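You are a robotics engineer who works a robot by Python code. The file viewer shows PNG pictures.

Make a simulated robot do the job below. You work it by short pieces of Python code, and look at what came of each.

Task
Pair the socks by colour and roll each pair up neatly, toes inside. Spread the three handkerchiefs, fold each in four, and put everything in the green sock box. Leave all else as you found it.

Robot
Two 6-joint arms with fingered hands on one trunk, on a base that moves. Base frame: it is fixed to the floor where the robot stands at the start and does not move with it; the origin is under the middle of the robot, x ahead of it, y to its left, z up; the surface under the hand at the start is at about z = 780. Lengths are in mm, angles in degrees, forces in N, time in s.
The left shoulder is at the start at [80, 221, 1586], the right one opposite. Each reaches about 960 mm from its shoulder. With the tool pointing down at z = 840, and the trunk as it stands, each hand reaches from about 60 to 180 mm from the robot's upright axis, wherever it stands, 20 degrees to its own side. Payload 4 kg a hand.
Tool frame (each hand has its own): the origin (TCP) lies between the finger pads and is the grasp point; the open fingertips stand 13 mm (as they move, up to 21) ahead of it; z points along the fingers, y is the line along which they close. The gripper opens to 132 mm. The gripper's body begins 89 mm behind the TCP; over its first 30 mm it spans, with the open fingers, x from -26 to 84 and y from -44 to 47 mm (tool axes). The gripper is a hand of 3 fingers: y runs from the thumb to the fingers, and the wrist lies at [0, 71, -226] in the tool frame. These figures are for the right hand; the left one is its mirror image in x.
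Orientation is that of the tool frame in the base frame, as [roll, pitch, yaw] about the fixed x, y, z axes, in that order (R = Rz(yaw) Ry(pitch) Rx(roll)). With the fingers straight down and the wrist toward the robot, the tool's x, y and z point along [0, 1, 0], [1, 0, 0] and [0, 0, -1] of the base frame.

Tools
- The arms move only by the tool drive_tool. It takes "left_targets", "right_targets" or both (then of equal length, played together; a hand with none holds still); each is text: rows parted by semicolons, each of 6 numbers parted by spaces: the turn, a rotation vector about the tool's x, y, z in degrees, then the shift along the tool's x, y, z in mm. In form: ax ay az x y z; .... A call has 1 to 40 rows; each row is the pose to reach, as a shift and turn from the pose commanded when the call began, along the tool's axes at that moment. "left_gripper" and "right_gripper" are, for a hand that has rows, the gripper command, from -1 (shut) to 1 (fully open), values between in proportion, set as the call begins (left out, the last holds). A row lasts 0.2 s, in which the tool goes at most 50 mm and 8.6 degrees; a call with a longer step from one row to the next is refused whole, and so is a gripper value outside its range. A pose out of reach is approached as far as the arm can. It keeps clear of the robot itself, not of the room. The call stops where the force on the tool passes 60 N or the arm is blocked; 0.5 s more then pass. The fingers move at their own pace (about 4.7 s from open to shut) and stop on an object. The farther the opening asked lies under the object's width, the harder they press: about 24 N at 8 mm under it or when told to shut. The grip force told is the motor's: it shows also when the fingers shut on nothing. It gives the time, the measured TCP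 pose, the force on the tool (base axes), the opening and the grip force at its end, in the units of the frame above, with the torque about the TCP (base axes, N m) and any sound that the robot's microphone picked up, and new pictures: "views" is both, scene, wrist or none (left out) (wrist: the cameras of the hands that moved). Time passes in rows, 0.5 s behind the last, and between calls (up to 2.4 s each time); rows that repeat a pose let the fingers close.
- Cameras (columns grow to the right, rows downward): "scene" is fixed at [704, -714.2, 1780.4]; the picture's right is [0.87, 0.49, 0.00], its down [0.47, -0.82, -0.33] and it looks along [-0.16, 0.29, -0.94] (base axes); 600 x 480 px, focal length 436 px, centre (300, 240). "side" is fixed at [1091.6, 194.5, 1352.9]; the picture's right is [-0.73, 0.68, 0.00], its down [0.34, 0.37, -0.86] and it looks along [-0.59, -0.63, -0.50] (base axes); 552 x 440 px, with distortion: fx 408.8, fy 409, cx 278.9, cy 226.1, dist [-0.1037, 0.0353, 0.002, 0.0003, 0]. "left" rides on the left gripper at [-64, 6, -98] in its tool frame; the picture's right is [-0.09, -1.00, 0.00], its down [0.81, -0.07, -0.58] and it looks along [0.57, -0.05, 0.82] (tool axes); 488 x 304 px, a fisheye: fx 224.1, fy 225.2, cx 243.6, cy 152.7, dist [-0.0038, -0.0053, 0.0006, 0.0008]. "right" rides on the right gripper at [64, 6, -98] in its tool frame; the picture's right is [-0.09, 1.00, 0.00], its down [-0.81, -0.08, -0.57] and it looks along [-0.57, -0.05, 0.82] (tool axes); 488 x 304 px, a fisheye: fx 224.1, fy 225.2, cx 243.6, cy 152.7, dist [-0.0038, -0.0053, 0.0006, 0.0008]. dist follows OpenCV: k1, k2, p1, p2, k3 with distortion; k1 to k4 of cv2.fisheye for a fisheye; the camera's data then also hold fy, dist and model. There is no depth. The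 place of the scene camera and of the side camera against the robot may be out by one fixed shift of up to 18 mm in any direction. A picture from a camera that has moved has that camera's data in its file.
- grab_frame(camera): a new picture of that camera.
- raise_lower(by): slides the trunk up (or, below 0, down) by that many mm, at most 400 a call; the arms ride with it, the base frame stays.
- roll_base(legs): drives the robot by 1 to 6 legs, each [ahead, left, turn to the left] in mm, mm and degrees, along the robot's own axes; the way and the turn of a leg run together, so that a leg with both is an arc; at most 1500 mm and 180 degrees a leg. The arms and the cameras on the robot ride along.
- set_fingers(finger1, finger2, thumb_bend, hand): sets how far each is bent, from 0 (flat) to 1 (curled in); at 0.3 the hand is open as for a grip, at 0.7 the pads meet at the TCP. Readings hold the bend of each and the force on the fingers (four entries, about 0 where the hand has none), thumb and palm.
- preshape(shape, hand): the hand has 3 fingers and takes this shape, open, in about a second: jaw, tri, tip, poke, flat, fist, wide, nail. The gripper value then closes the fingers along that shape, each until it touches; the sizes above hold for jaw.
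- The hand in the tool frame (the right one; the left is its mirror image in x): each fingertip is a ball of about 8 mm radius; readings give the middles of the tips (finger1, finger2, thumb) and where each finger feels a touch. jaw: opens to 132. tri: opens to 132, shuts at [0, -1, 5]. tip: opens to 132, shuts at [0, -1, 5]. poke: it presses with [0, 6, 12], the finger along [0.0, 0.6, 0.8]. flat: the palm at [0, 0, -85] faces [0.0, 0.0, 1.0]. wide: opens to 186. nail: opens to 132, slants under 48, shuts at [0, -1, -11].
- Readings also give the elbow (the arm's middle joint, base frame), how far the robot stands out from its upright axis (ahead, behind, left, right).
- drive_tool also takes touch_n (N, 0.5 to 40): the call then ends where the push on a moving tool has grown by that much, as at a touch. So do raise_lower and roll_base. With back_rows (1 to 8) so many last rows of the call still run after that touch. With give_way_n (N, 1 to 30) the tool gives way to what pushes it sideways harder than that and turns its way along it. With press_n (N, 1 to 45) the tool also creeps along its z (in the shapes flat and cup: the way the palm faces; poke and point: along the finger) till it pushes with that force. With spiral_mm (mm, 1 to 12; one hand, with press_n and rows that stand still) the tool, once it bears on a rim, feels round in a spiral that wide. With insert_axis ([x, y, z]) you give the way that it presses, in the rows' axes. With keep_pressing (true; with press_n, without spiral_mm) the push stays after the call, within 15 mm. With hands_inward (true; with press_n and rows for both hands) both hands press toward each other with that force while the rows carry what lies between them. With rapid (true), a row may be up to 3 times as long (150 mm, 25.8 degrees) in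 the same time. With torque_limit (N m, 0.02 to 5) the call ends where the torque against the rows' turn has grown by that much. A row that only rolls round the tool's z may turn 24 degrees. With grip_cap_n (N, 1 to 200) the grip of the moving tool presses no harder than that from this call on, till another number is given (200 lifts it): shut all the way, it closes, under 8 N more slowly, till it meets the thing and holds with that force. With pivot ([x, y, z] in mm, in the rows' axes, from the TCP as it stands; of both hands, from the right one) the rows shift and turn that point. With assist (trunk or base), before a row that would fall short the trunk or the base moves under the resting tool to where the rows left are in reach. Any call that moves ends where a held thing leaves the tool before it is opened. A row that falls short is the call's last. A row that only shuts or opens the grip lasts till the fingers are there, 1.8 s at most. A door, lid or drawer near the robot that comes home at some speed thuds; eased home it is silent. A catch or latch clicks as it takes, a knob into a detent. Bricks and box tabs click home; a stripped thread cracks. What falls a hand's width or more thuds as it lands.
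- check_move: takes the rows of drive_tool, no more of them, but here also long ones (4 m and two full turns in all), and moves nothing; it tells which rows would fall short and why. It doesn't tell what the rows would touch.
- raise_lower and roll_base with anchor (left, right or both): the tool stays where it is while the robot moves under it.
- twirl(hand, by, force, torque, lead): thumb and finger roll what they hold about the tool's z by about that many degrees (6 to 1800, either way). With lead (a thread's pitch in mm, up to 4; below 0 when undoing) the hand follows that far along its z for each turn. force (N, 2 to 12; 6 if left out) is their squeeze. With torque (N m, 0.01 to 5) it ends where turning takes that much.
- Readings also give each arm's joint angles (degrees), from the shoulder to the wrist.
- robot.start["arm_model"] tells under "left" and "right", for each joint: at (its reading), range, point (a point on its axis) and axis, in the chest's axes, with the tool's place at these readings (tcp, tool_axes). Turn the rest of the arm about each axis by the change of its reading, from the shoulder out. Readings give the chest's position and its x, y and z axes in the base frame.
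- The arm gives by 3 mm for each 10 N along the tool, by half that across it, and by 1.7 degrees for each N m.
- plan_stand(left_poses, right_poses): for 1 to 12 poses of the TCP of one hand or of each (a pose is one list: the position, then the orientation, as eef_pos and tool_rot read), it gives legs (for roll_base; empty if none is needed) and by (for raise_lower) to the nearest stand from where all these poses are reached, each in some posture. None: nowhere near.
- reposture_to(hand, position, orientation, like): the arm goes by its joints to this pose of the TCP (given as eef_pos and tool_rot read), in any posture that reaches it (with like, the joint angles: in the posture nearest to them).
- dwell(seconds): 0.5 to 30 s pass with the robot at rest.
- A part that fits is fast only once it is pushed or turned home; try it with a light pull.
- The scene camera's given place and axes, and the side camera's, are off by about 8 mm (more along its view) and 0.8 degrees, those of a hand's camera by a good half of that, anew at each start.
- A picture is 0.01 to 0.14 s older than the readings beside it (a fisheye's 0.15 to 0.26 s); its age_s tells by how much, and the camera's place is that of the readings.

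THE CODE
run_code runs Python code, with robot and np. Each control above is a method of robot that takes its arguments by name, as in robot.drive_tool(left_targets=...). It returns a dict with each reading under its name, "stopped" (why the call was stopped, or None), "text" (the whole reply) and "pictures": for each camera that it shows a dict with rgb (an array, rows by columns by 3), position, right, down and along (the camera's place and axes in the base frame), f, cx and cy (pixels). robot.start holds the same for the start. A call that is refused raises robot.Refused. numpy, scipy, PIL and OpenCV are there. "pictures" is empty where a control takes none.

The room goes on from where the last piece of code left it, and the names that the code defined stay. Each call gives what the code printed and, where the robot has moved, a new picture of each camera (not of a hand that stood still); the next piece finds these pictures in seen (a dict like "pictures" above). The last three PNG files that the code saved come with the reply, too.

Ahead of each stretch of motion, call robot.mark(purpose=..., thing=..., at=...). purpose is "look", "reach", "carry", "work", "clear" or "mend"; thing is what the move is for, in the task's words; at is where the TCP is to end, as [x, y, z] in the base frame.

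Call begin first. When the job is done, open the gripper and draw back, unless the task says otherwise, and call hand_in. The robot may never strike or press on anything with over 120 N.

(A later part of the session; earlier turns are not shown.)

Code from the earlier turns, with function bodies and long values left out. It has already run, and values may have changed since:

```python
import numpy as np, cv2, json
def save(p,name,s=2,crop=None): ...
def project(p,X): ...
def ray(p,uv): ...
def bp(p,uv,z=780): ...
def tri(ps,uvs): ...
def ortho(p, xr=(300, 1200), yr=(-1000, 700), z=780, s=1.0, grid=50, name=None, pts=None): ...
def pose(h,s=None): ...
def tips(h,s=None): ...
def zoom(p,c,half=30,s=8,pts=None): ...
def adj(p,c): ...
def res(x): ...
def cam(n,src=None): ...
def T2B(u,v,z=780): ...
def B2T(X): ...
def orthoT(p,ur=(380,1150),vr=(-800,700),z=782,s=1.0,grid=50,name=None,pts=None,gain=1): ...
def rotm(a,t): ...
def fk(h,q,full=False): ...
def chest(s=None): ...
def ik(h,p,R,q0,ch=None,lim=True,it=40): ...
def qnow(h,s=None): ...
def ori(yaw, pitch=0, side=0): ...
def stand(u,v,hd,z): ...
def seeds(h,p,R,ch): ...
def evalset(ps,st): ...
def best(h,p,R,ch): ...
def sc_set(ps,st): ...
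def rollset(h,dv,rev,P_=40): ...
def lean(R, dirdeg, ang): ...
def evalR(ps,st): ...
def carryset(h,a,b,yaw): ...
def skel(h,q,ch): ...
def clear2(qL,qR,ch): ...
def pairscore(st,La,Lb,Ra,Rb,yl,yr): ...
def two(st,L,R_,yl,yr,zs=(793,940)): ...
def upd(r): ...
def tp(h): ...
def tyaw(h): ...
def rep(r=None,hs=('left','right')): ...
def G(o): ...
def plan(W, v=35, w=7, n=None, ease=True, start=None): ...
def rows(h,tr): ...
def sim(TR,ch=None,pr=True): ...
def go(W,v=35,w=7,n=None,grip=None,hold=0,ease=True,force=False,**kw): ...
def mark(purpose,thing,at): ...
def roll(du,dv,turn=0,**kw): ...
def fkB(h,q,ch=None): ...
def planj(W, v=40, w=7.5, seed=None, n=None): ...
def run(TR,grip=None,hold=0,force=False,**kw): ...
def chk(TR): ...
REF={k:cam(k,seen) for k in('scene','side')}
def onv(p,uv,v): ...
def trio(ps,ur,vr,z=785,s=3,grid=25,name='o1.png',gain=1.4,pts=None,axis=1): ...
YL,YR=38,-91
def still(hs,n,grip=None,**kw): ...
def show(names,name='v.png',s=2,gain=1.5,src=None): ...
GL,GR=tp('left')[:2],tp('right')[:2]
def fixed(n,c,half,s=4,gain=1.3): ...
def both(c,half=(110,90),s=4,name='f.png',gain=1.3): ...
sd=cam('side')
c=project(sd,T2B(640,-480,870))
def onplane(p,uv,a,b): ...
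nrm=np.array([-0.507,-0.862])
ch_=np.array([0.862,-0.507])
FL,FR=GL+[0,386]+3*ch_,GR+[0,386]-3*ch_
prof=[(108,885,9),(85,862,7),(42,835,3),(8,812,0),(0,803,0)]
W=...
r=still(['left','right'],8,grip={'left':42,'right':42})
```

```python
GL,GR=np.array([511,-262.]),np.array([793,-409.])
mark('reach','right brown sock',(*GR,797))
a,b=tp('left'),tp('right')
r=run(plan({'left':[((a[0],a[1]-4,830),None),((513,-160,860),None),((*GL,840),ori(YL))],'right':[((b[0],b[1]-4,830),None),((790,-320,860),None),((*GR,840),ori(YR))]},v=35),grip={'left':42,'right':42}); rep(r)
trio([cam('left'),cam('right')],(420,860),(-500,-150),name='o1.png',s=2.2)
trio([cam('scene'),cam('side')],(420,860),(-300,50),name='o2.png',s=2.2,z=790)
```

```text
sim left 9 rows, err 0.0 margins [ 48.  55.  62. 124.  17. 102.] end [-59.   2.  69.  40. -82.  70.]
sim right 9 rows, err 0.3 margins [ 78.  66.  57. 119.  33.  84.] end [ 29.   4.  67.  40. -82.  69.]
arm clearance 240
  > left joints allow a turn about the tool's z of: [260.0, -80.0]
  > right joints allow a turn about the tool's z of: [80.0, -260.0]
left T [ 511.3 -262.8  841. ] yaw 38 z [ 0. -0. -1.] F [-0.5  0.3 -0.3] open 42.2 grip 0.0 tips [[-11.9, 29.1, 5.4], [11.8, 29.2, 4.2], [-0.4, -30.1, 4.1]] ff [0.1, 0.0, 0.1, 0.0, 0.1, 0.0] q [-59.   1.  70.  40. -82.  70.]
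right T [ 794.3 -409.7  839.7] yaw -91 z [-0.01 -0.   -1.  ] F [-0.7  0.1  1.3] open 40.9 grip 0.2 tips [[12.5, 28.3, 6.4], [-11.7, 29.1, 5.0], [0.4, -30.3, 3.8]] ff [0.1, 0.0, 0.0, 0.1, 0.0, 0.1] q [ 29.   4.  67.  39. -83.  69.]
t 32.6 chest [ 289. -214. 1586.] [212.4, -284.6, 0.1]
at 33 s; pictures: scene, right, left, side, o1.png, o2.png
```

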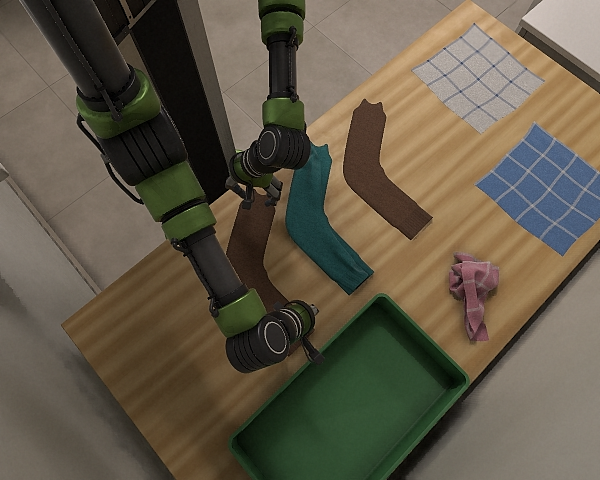

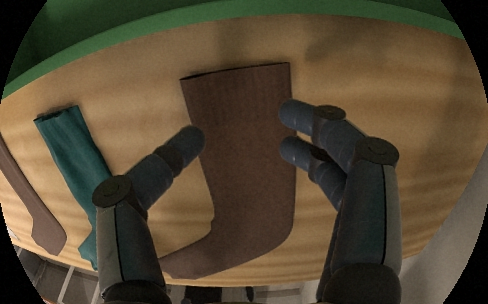

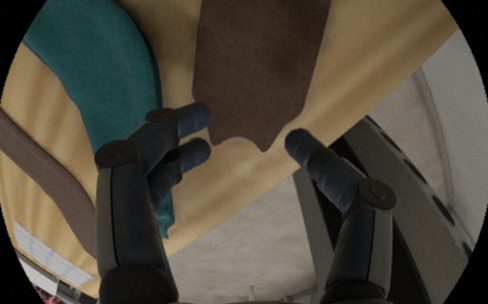

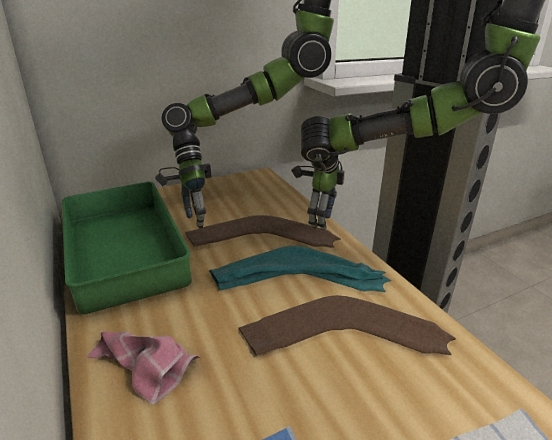

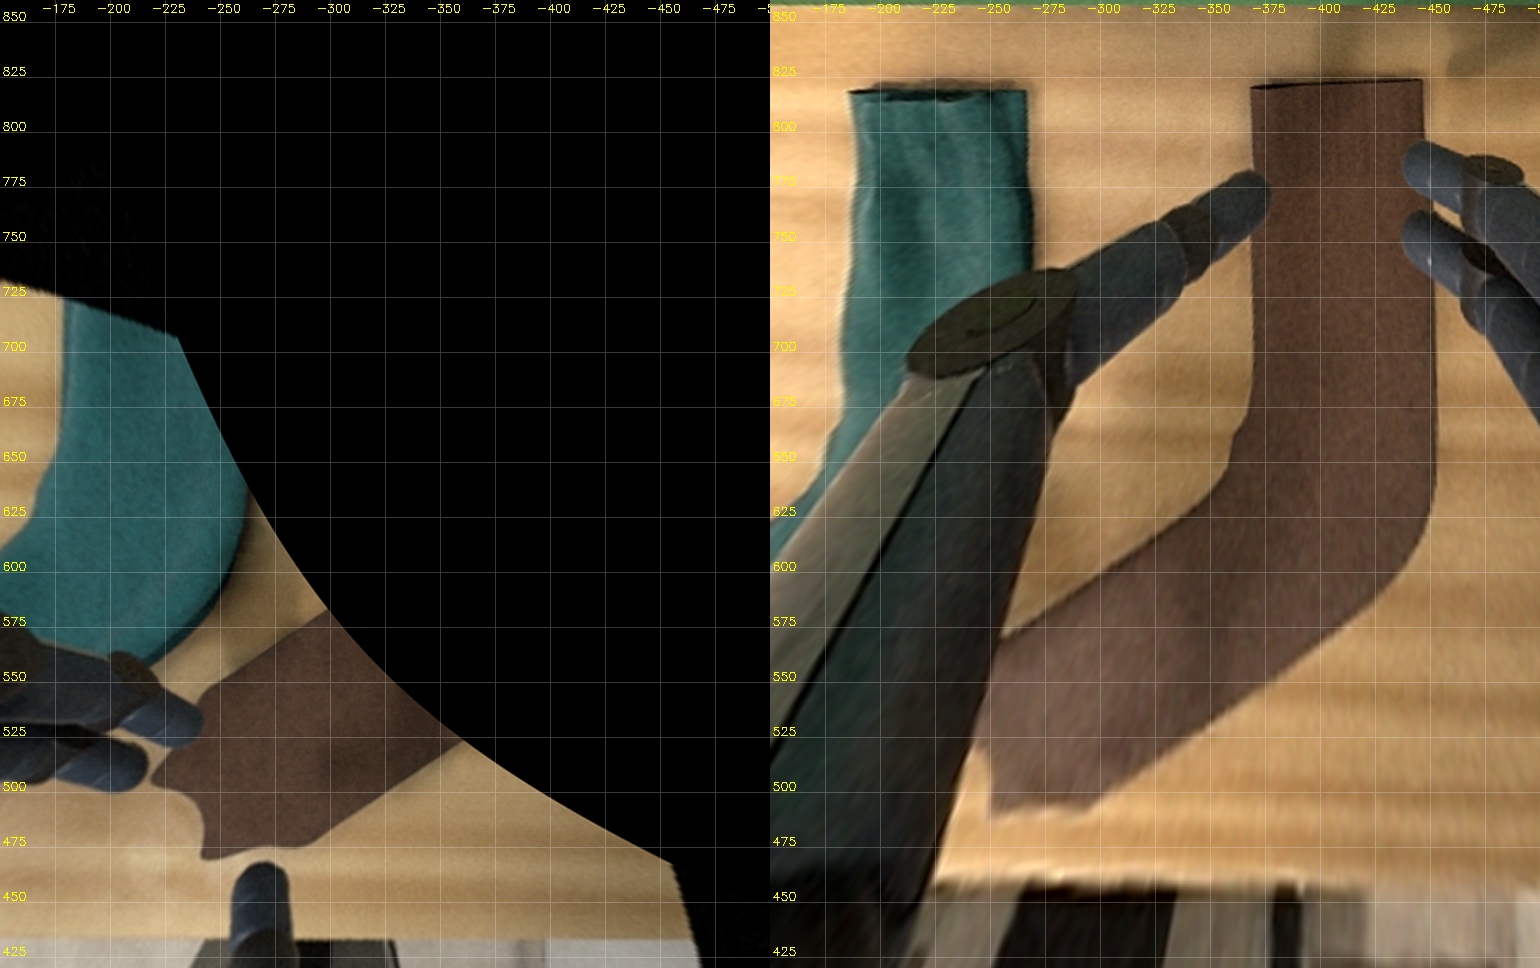

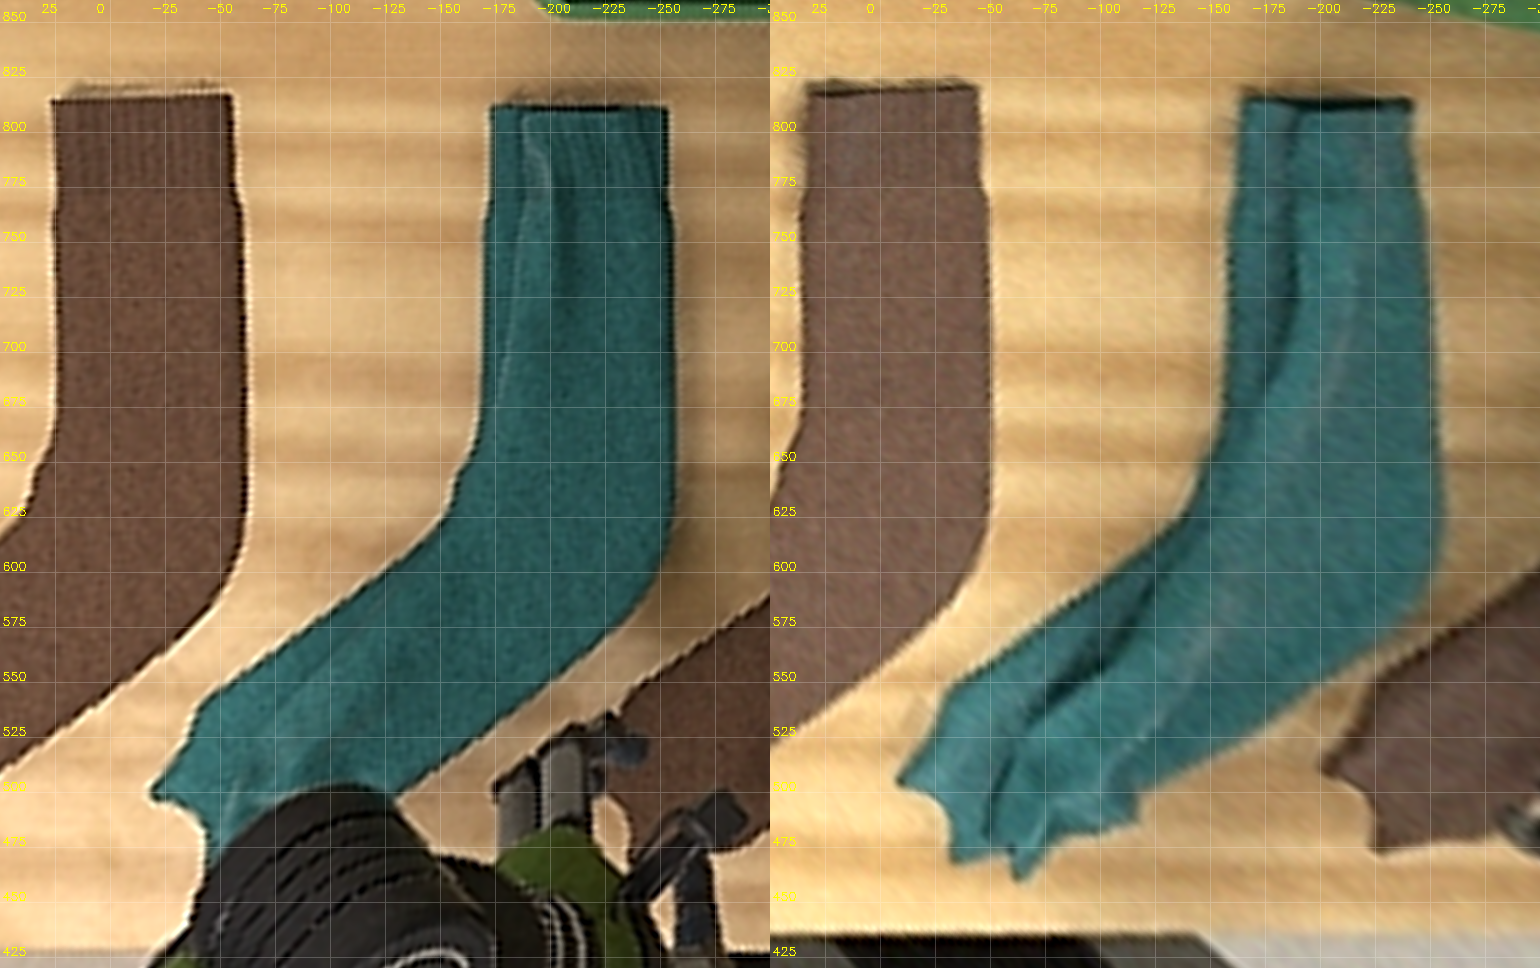

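```python
GL,GR=np.array([509,-260.]),np.array([796,-408.])
r=run(plan({'left':[((*GL,797),ori(YL))],'right':[((*GR,798),ori(YR))]},n=5),grip={'left':26,'right':26}); rep(r)
r=still(['left','right'],2,press_n=6); rep(r)
r=still(['left','right'],7,grip={'left':0,'right':0},press_n=6); rep(r)
show(['left','right'])
```

```text
sim left 5 rows, err 0.1 margins [ 48.  68.  55. 123.  34. 102.] end [-59.   5.  57.  41. -75.  64.]
sim right 5 rows, err 0.1 margins [ 78.  71.  51. 123.  33. 103.] end [ 29.   9.  53.  41. -75.  63.]
arm clearance 243
  > left joints allow a turn about the tool's z of: [260.0, -80.0]
  > right joints allow a turn about the tool's z of: [80.0, -260.0]
left T [ 509.6 -259.9  797.1] yaw 38 z [-0. -0. -1.] F [-0.4  0.2  0.8] open 26.4 grip 0.1 tips [[-11.3, 20.0, 5.0], [12.3, 19.7, 4.4], [0.5, -21.8, 3.8]] ff [0.1, 0.0, 0.0, 0.0, 0.0, 0.0] q [-59.   5.  58.  41. -75.  64.]
right T [ 795.8 -407.8  798.4] yaw -91 z [-0.01 -0.   -1.  ] F [-0.1 -0.   0.5] open 25.7 grip 0.2 tips [[11.5, 20.9, 5.6], [-12.6, 21.7, 4.2], [-0.5, -21.6, 4.5]] ff [0.1, 0.1, 0.0, 0.0, 0.0, 0.0] q [ 29.   8.  54.  40. -75.  64.]
t 34.1 chest [ 290. -214. 1586.] [212.5, -284.6, 0.1]
  > left joints allow a turn about the tool's z of: [260.0, -80.0]
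  > right joints allow a turn about the tool's z of: [80.0, -260.0]
left T [ 509.4 -260.3  795.4] yaw 38 z [ 0.   -0.01 -1.  ] F [-0.1 -0.2  5.1] open 27.1 grip 0.0 tips [[-11.3, 20.0, 5.0], [12.3, 19.7, 4.4], [0.5, -21.8, 3.8]] ff [0.0, 0.1, 0.0, 0.0, 0.0, 0.1] q [-59.   5.  57.  41. -74.  64.]
right T [ 796.  -408.1  796. ] yaw -91 z [ 0.  0. -1.] F [-0.7 -0.6  4. ] open 25.7 grip 0.1 tips [[12.5, 21.4, 4.8], [-12.6, 21.7, 4.2], [-0.5, -21.6, 4.5]] ff [0.0, 0.0, 0.0, 0.0, 0.1, 0.0] q [ 29.   8.  53.  41. -75.  63.]
t 34.9 chest [ 289. -214. 1586.] [212.5, -284.6, 0.1]
  > left joints allow a turn about the tool's z of: [260.0, -80.0]
  > right joints allow a turn about the tool's z of: [80.0, -260.0]
left T [ 509.8 -260.6  796.2] yaw 38 z [ 0.   -0.01 -1.  ] F [-0.1 -0.1  5.8] open 0.0 grip 23.8 tips [[-12.3, 5.7, 5.4], [12.0, 4.1, 5.7], [-0.2, -7.3, 5.4]] ff [0.0, 0.0, 0.1, 0.1, 0.0, 0.1] q [-59.   5.  57.  41. -75.  64.]
right T [ 796.8 -408.3  795.2] yaw -91 z [ 0.    0.01 -1.  ] F [ 0.5 -0.6  6.1] open 0.0 grip 24.3 tips [[12.2, 1.4, 3.8], [-11.6, 2.2, 4.2], [-1.2, -2.3, 0.9]] ff [0.0, 0.0, 0.0, 0.0, 0.0, 0.0] q [ 29.   9.  52.  41. -74.  63.]
t 38.9 chest [ 289. -214. 1586.] [212.4, -284.6, 0.1]
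at 39 s; pictures: scene, right, left, side, v.png
```

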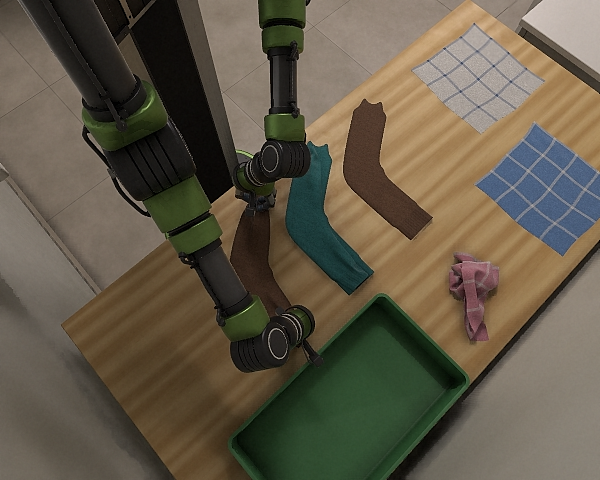

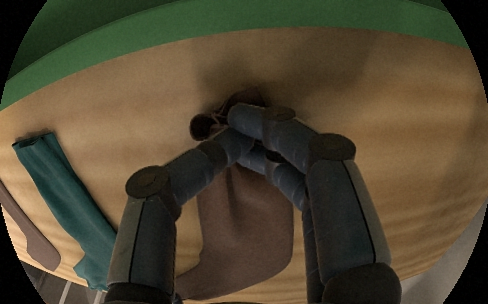

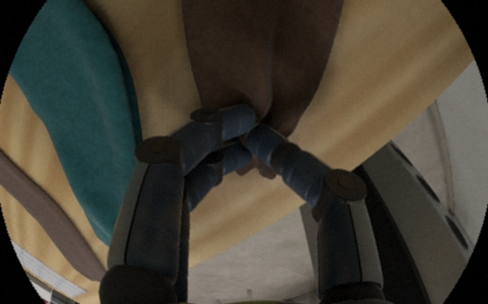

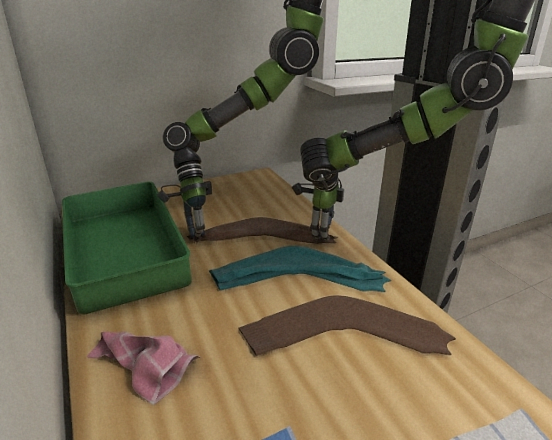

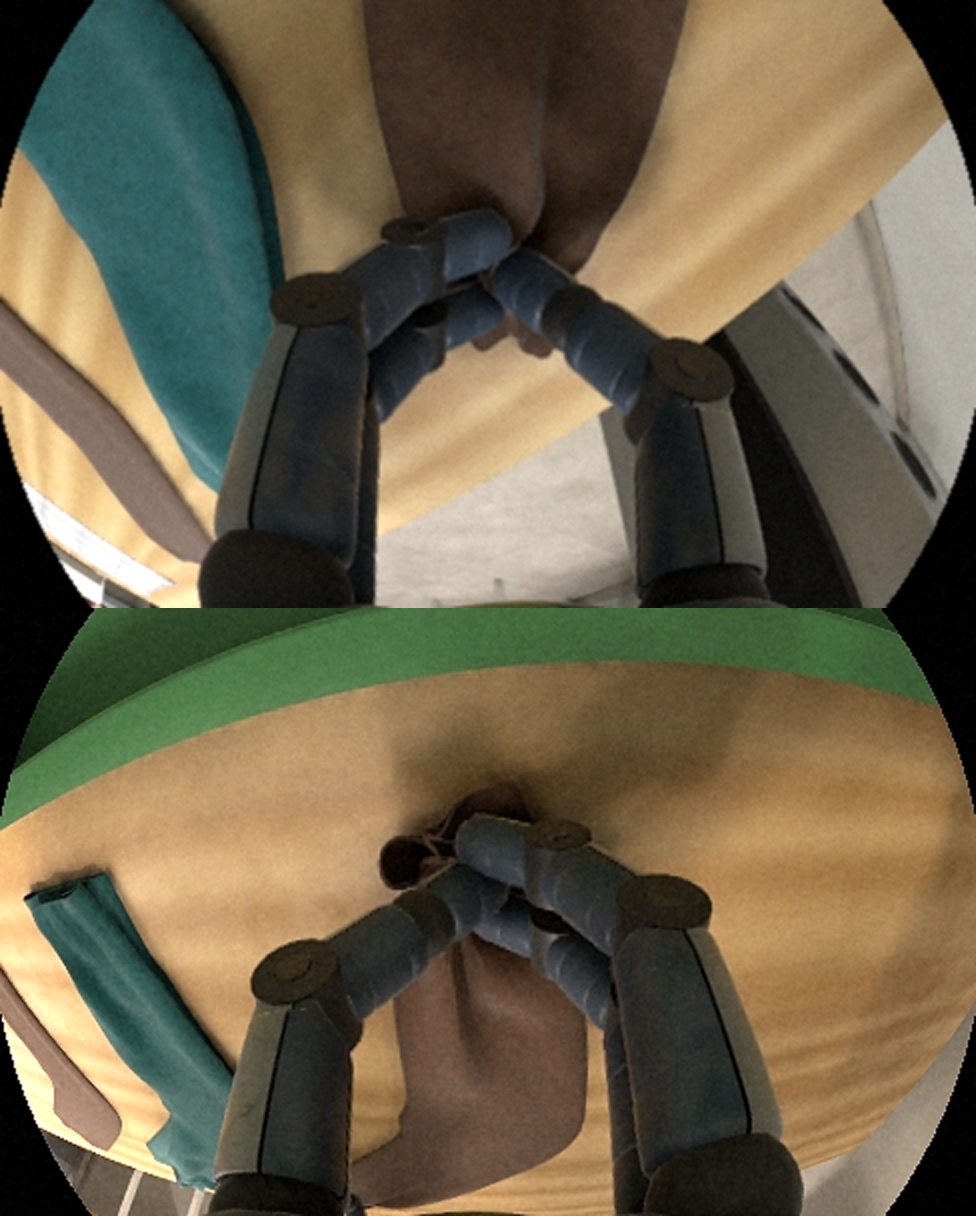

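```python
GL,GR=tp('left')[:2],tp('right')[:2]
mark('carry','right brown sock',(796,-20,803))
r=run(plan({'left':[((*(GL+[2,1]),870),lean(ori(YL),0,7)),((*(GL+[2,35]),925),lean(ori(YL),0,12))],'right':[((*(GR+[-4,4]),870),lean(ori(YR),0,7)),((*(GR+[-4,38]),925),lean(ori(YR),0,12))]},v=25)); rep(r)
both((650,-300,860))
```

```text
sim left 8 rows, err 0.2 margins [ 45.  54.  48. 124.  28.  95.] end [-59. -12.  99.  31. -87.  76.]
sim right 8 rows, err 0.2 margins [ 78.  58.  53. 122.  32.  97.] end [ 24.  -8.  94.  42. -82.  75.]
arm clearance 212
  > left joints allow a turn about the tool's z of: [60.0, -80.0]
  > right joints allow a turn about the tool's z of: [80.0, -270.0]
left T [ 510.9 -224.9  923.3] yaw 38 z [ 0.2   0.   -0.98] F [-0.2  0.2 -0.1] open 0.0 grip 23.6 tips [[-12.3, 5.7, 5.4], [12.0, 4.1, 5.7], [0.5, -7.6, 3.5]] ff [0.0, 0.0, 0.0, 0.0, 0.0, 0.0] q [-60. -12.  99.  31. -87.  76.]
right T [ 791.6 -369.1  922.6] yaw -91 z [ 0.2  -0.01 -0.98] F [-0.2  0.5 -0.1] open 0.0 grip 23.9 tips [[12.2, 1.4, 3.8], [-12.5, 1.1, 3.5], [-0.9, -1.2, 2.0]] ff [0.0, 0.0, 0.0, 0.0, 0.0, 0.0] q [ 23.  -9.  94.  41. -81.  75.]
t 41.0 chest [ 288. -213. 1586.] [212.5, -284.6, 0.1]
at 41 s; pictures: scene, right, left, side, f.png
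```

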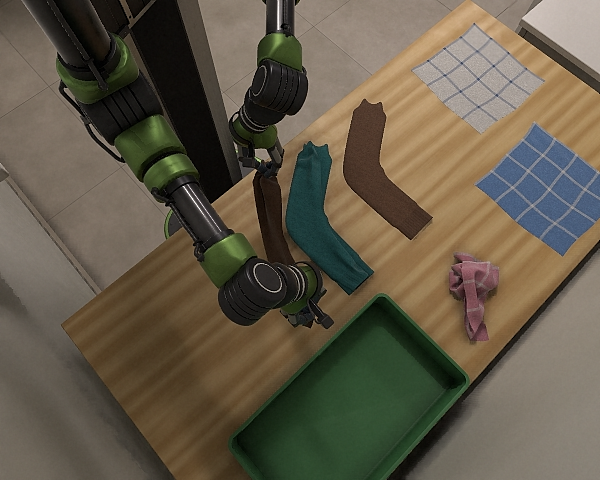

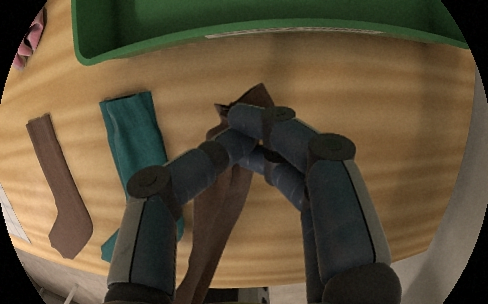

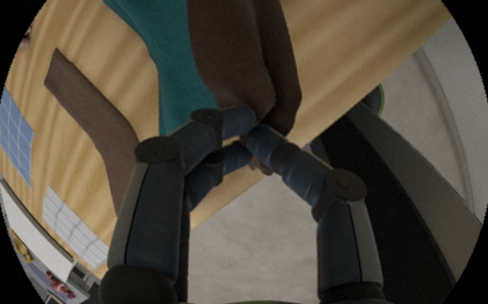

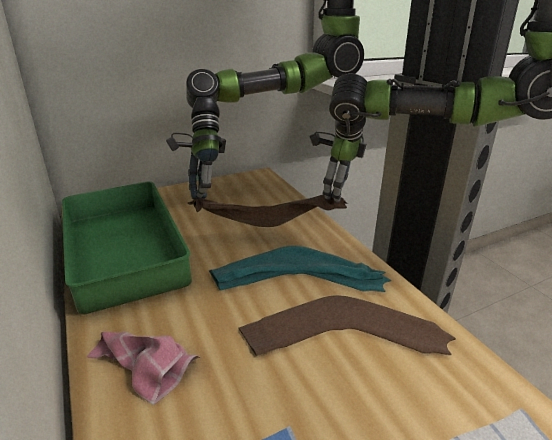

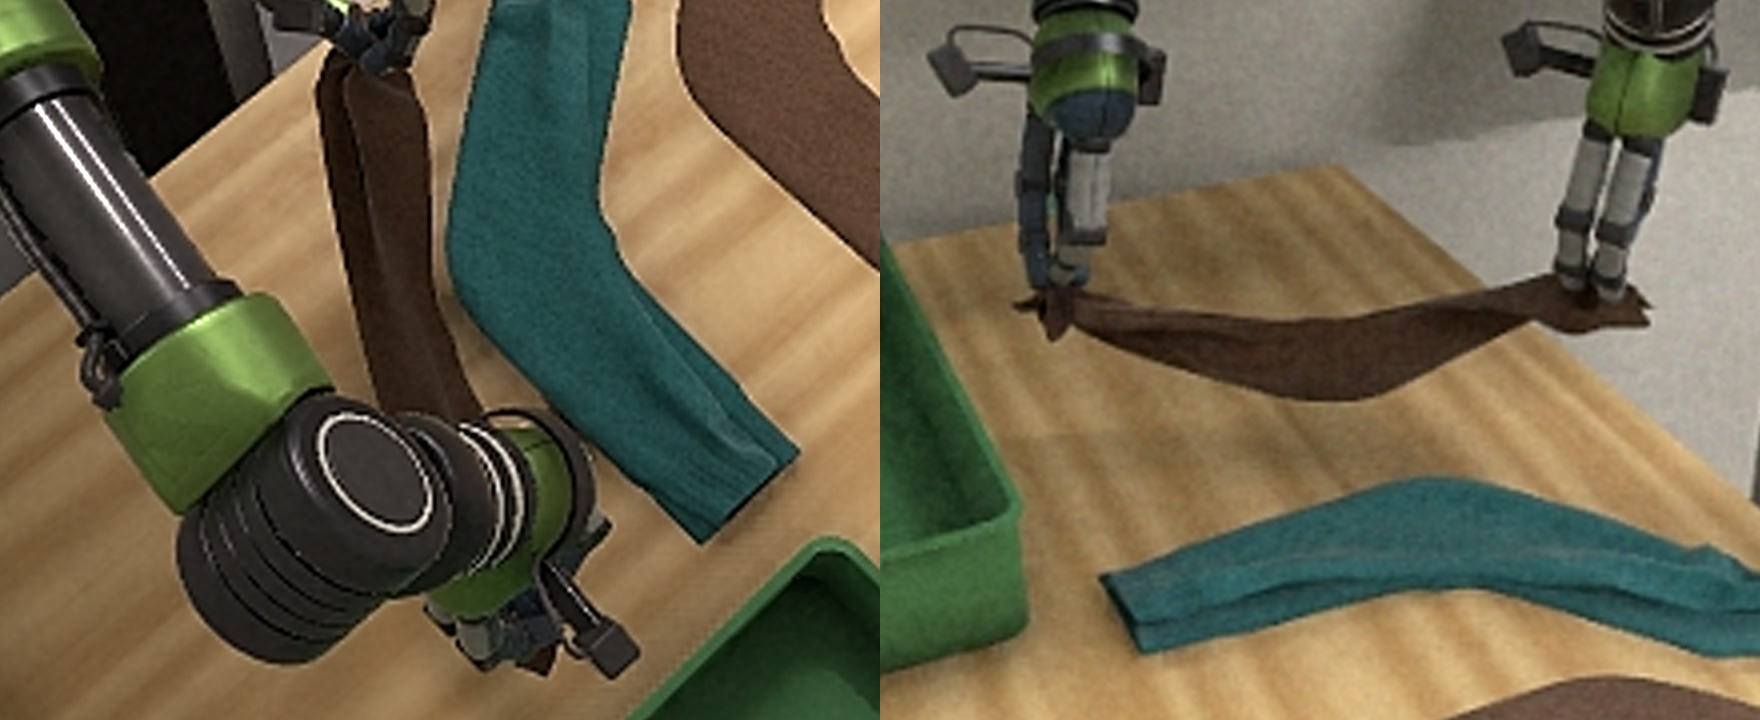

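```python
r=roll(0,200); rep(r)
trio([REF['scene'],cam('left')],(420,720),(-130,250),name='o1.png',s=2)
trio([REF['scene'],cam('right')],(560,860),(-280,100),name='o2.png',s=2)
```

```text
left T [511.  -19.9 923.2] yaw 38 z [ 0.21  0.   -0.98] F [-0.5  0.6 -0.4] open 0.0 grip 24.2 tips [[-12.3, 5.7, 5.4], [12.0, 4.1, 5.7], [0.5, -7.6, 3.5]] ff [0.0, 0.1, 0.1, 0.1, 0.0, 0.0] q [-60. -12.  99.  31. -86.  77.]
right T [ 790.5 -165.3  923. ] yaw -91 z [ 0.21 -0.01 -0.98] F [-0.2  0.8  0. ] open 0.0 grip 24.1 tips [[12.2, 1.4, 3.8], [-12.5, 1.1, 3.5], [-0.9, -1.2, 2.0]] ff [0.0, 0.1, 0.0, 0.1, 0.1, 0.0] q [ 24.  -9.  94.  42. -81.  75.]
t 43.6 chest [ 288.   -7. 1586.] [273.6, -92.0, 0.3]
at 44 s; pictures: scene, right, left, side, o1.png, o2.png
```

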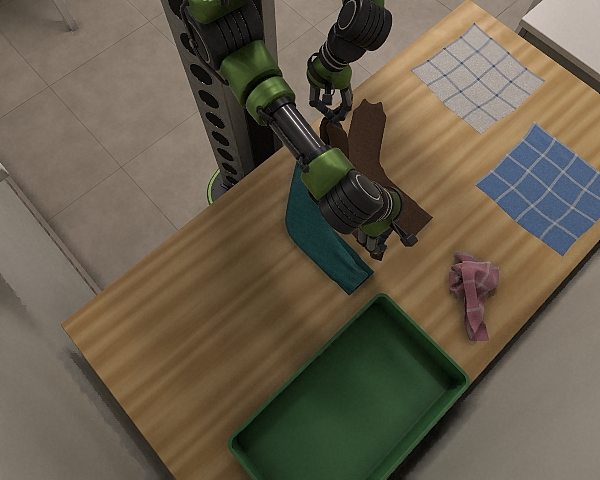

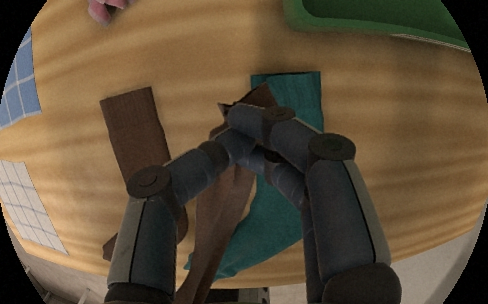

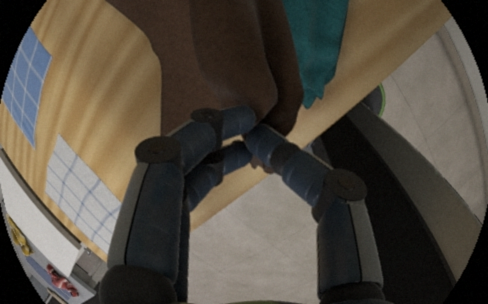

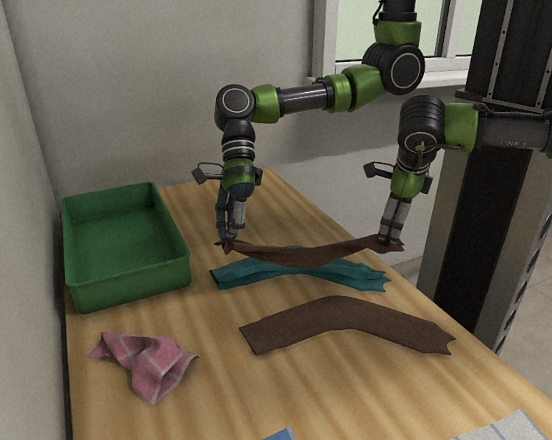

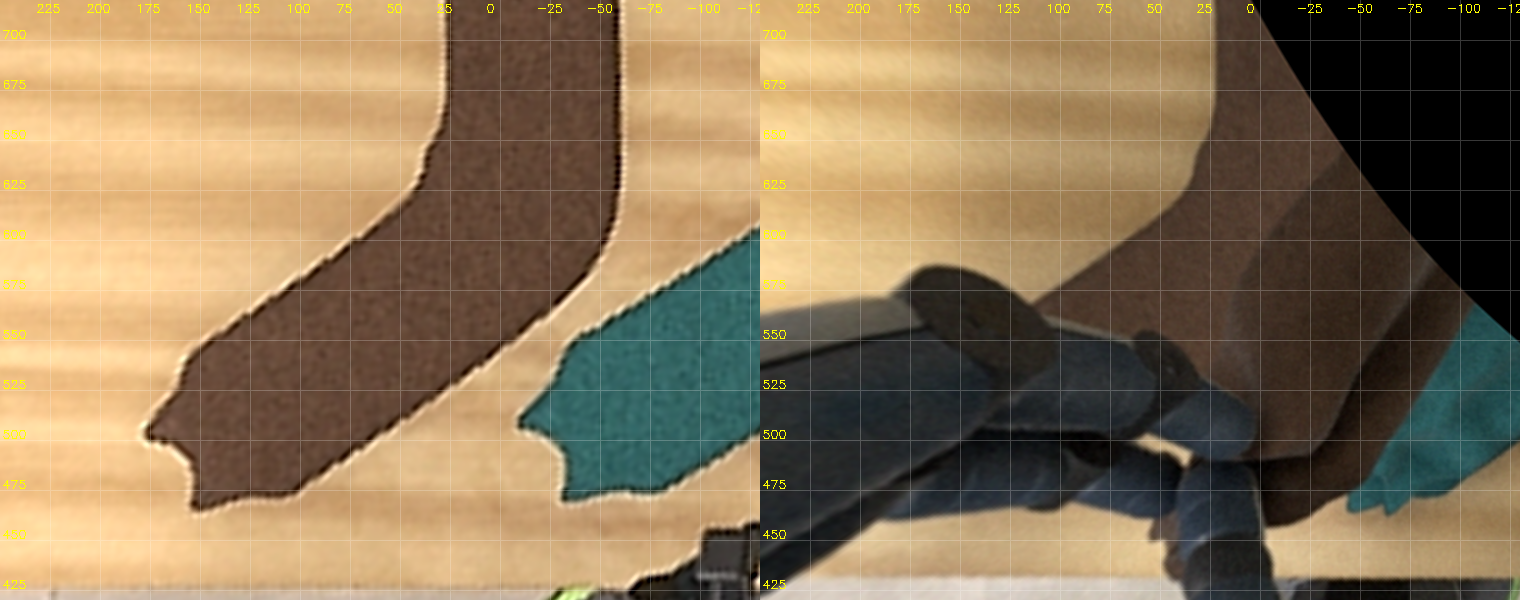

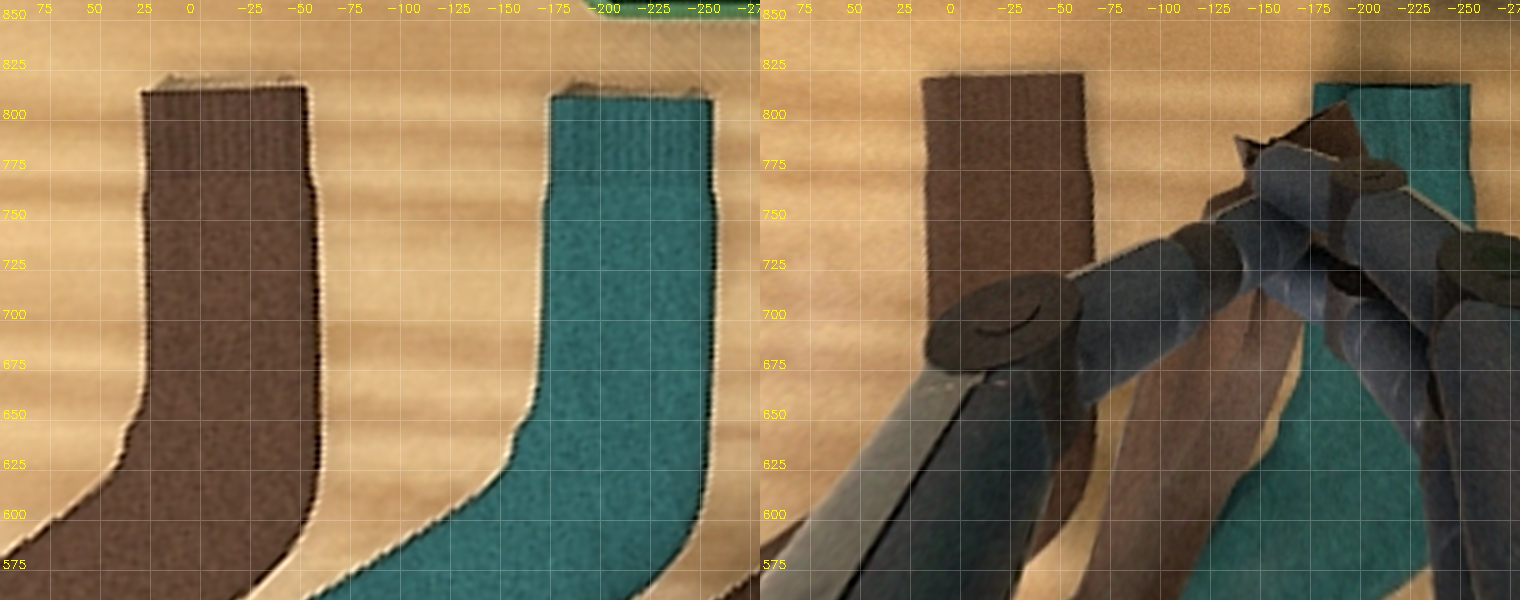

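```python
nrm=np.array([-0.457,-0.889]); ch_=np.array([0.889,-0.457])
FL,FR=GL+[0,391]+3*ch_,GR+[0,390]-3*ch_
prof=[(100,885,9),(80,860,7),(40,833,3),(8,811,0),(0,801,0)]
W={'left':[((*(FL+n*nrm),z),lean(ori(YL),0,k)) for n,z,k in prof],'right':[((*(FR+n*nrm),z),lean(ori(YR),0,k)) for n,z,k in prof]}
mark('carry','right brown sock',(*FR,801))
r=run(plan(W,v=18)); rep(r)
both((640,60,790))
```

```text
sim left 15 rows, err 0.3 margins [ 47.  46.  46. 130.  22.  96.] end [-28.  -8.  73.  29. -93.  43.]
sim right 15 rows, err 0.3 margins [ 84.  54.  50. 117.  34.  87.] end [  0.  10.  52.  47. -58.  83.]
arm clearance 216
  > left joints allow a turn about the tool's z of: [230.0, -100.0]
  > right joints allow a turn about the tool's z of: [50.0, -60.0]
left T [512.4 127.6 801.3] yaw 38 z [-0.  0. -1.] F [-0.5 -0.2  1.1] open 0.0 grip 24.1 tips [[-12.4, 4.6, 6.2], [12.0, 4.1, 5.7], [0.5, -7.6, 3.5]] ff [0.0, 0.0, 0.0, 0.1, 0.0, 0.0] q [-28.  -9.  73.  29. -92.  44.]
right T [794.4 -18.1 801.2] yaw -91 z [ 0.    0.01 -1.  ] F [-0.4  0.1  0.8] open 0.0 grip 24.3 tips [[12.2, 1.4, 3.8], [-12.5, 1.1, 3.5], [0.0, -1.1, 0.5]] ff [0.0, 0.1, 0.0, 0.0, 0.0, 0.0] q [  0.   9.  53.  47. -58.  83.]
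t 47.3 chest [ 289.   -9. 1586.] [273.5, -92.2, 0.3]
at 47 s; pictures: scene, right, left, side, f.png
```

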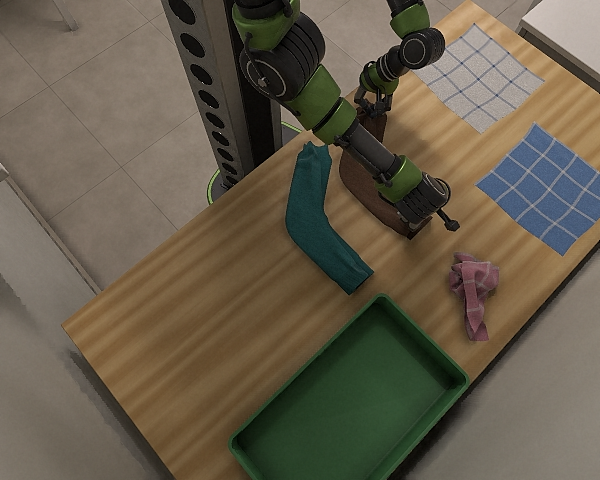

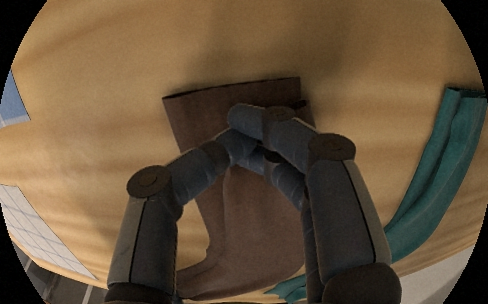

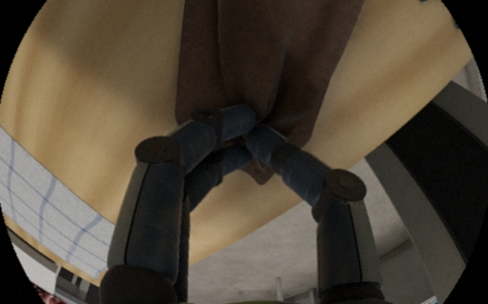

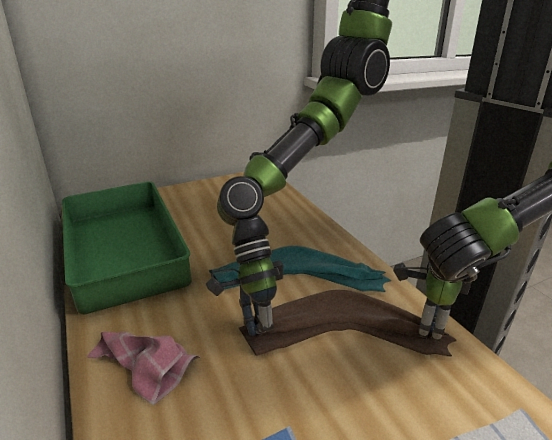

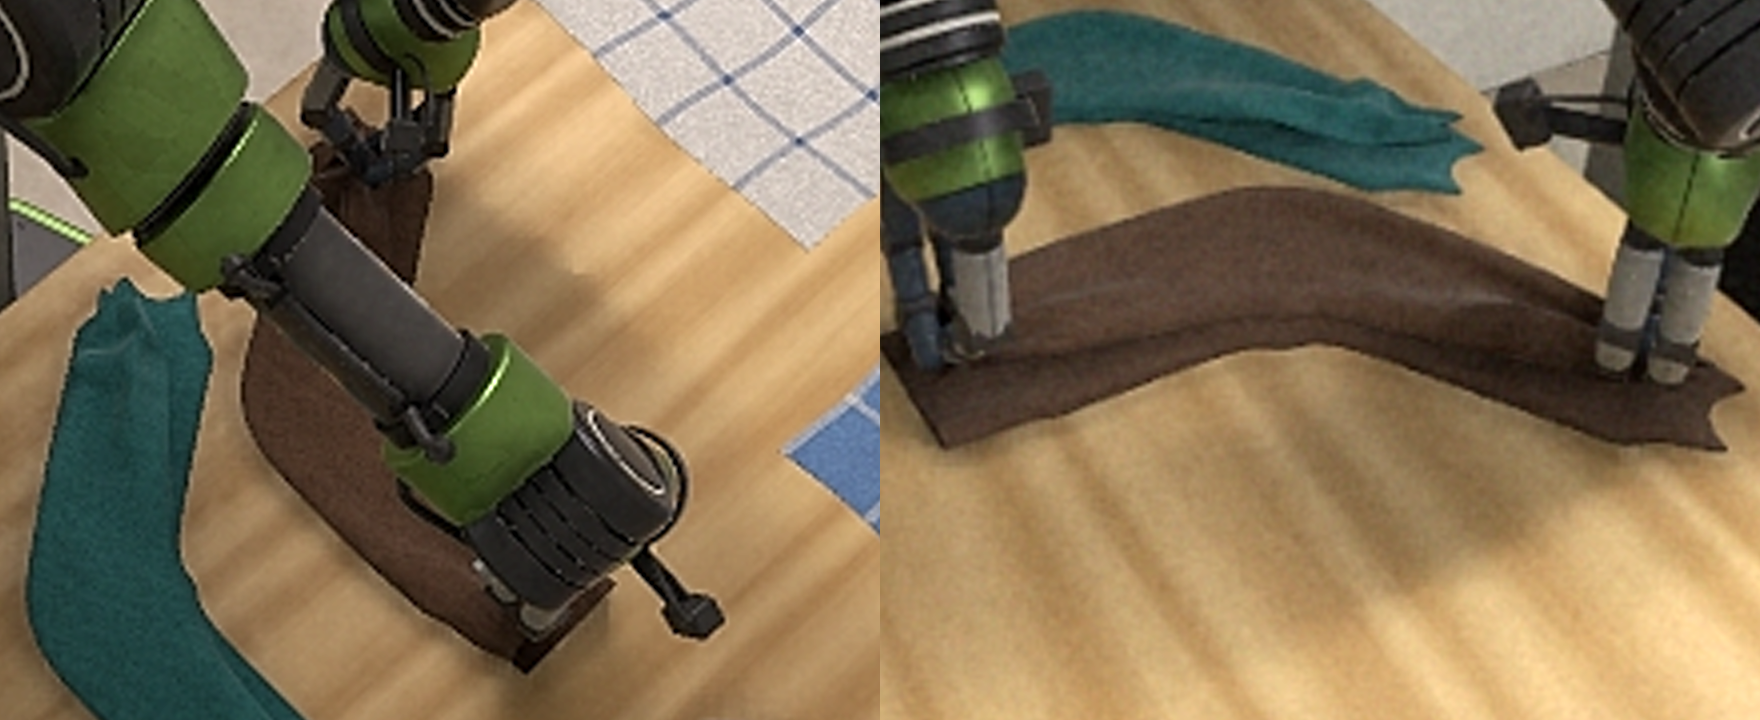

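```python
a,b=tp('left'),tp('right')
r=run(plan({'left':[((a[0]+2,a[1]+3,805),None),((a[0]+4,a[1]+7,802),None)],'right':[((b[0]+5,b[1]+7,805),None),((b[0]+10,b[1]+13,802),None)]},n=4)); rep(r)
mark('clear','brown socks',(b[0],b[1],860))
r=still(['left','right'],6,grip={'left':30,'right':30}); rep(r)
show(['left','right'])
```

```text
sim left 4 rows, err 0.0 margins [ 79.  57.  71. 135.  21. 128.] end [-27.  -8.  73.  29. -93.  42.]
sim right 4 rows, err 0.1 margins [106.  76.  47. 117.  57.  88.] end [ -1.  12.  49.  47. -56.  83.]
arm clearance 258
  > left joints allow a turn about the tool's z of: [230.0, -100.0]
  > right joints allow a turn about the tool's z of: [50.0, -50.0]
left T [516.1 134.6 801.9] yaw 38 z [-0.  0. -1.] F [-0.2  0.3  0.4] open 0.0 grip 24.1 tips [[-12.4, 4.6, 6.2], [12.0, 4.1, 5.7], [0.5, -7.6, 3.5]] ff [0.0, 0.1, 0.0, 0.0, 0.1, 0.0] q [-27.  -8.  73.  28. -93.  42.]
right T [804.   -4.9 801.8] yaw -91 z [ 0.    0.01 -1.  ] F [-0.6  0.3 -0.3] open 0.0 grip 23.9 tips [[12.2, 1.4, 3.8], [-12.5, 1.1, 3.5], [0.0, -1.1, 0.5]] ff [0.0, 0.0, 0.1, 0.0, 0.0, 0.0] q [ -1.  12.  50.  47. -56.  83.]
t 48.7 chest [ 289.   -9. 1586.] [273.6, -92.2, 0.3]
  > left joints allow a turn about the tool's z of: [230.0, -100.0]
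  > right joints allow a turn about the tool's z of: [50.0, -50.0]
left T [516.2 134.5 801.7] yaw 38 z [-0.  0. -1.] F [-0.4  0.3  0. ] open 31.7 grip 0.1 tips [[-11.9, 23.0, 5.5], [12.2, 22.8, 5.2], [0.1, -24.3, 4.5]] ff [0.1, 0.0, 0.1, 0.1, 0.1, 0.1] q [-27.  -8.  73.  28. -93.  42.]
right T [804.   -4.9 801.7] yaw -91 z [ 0.    0.01 -1.  ] F [-0.7  0.4 -0.3] open 29.7 grip 0.0 tips [[12.0, 22.9, 5.2], [-12.4, 23.7, 4.6], [0.7, -23.5, 3.7]] ff [0.1, 0.0, 0.0, 0.0, 0.0, 0.1] q [ -1.  12.  50.  47. -56.  83.]
t 50.8 chest [ 289.   -9. 1586.] [273.5, -92.2, 0.3]
at 51 s; pictures: scene, right, left, side, v.png
```

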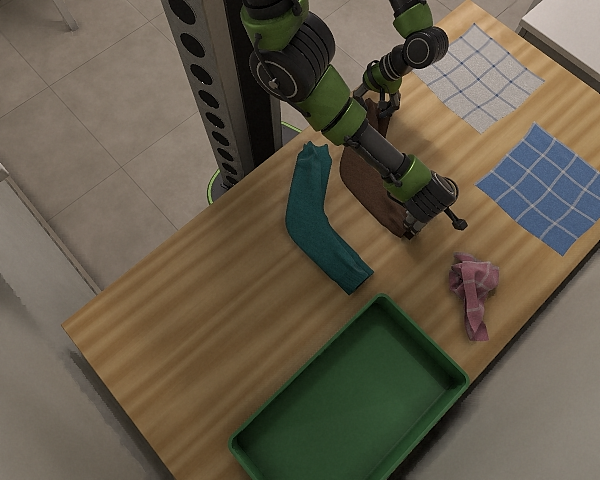

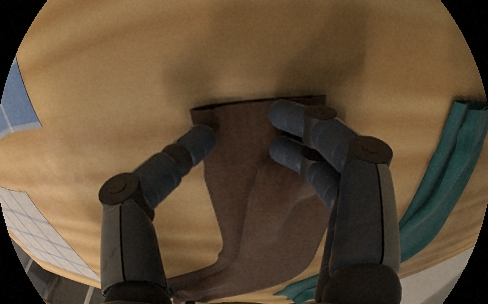

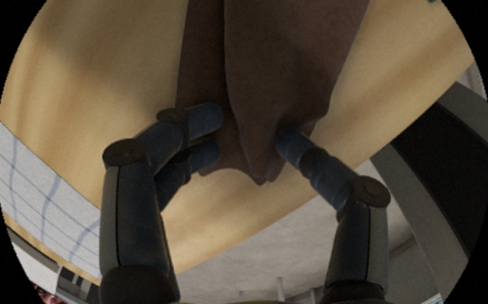

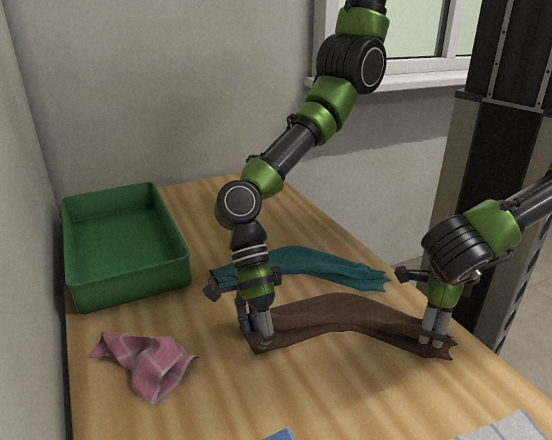

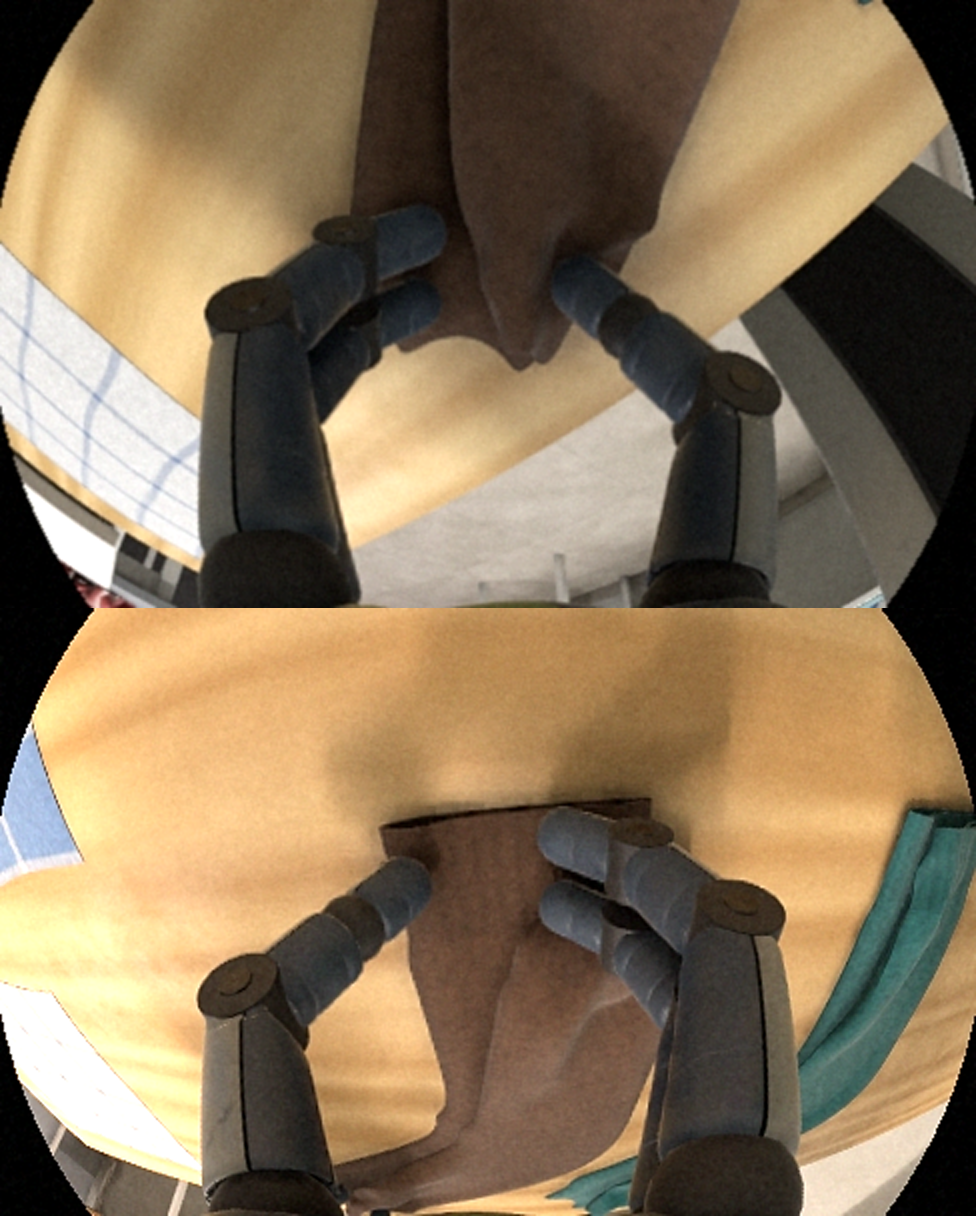

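```python
a,b=tp('left'),tp('right')
r=run(plan({'left':[((a[0],a[1]+2,835),None),((a[0]-5,a[1]+40,880),lean(ori(YL),0,8))],'right':[((b[0],b[1],835),None),((b[0]-15,b[1]-25,885),lean(ori(YR),0,5))]},v=30)); rep(r)
trio([cam('side'),cam('right')],(420,860),(-150,220),name='o1.png',s=2.2,z=790)
both((640,0,790))
```

```text
sim left 5 rows, err 0.2 margins [ 80.  46.  49. 135.  14. 127.] end [ -19.  -20.   98.   25. -101.   38.]
sim right 5 rows, err 0.0 margins [106.  64.  51. 118.  48.  79.] end [  1.  -2.  81.  40. -67.  93.]
arm clearance 261
  > left joints allow a turn about the tool's z of: [220.0, -110.0]
  > right joints allow a turn about the tool's z of: [50.0, -290.0]
left T [511.7 174.4 879.7] yaw 38 z [ 0.14 -0.01 -0.99] F [-0.2  0.6 -0.1] open 31.7 grip 0.0 tips [[-11.9, 23.0, 5.5], [12.2, 22.8, 5.2], [0.1, -24.3, 4.5]] ff [0.0, 0.0, 0.0, 0.1, 0.1, 0.0] q [ -18.  -20.   98.   25. -102.   38.]
right T [788.9 -30.  885.5] yaw -91 z [ 0.09 -0.   -1.  ] F [-0.3 -0.3  0.2] open 29.7 grip 0.0 tips [[12.0, 22.9, 5.2], [-12.4, 23.7, 4.6], [0.7, -23.5, 3.7]] ff [0.0, 0.0, 0.1, 0.0, 0.0, 0.0] q [  1.  -2.  82.  40. -68.  93.]
t 52.5 chest [ 289.   -9. 1586.] [273.5, -92.2, 0.3]
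at 53 s; pictures: scene, right, left, side, o1.png, f.png
```

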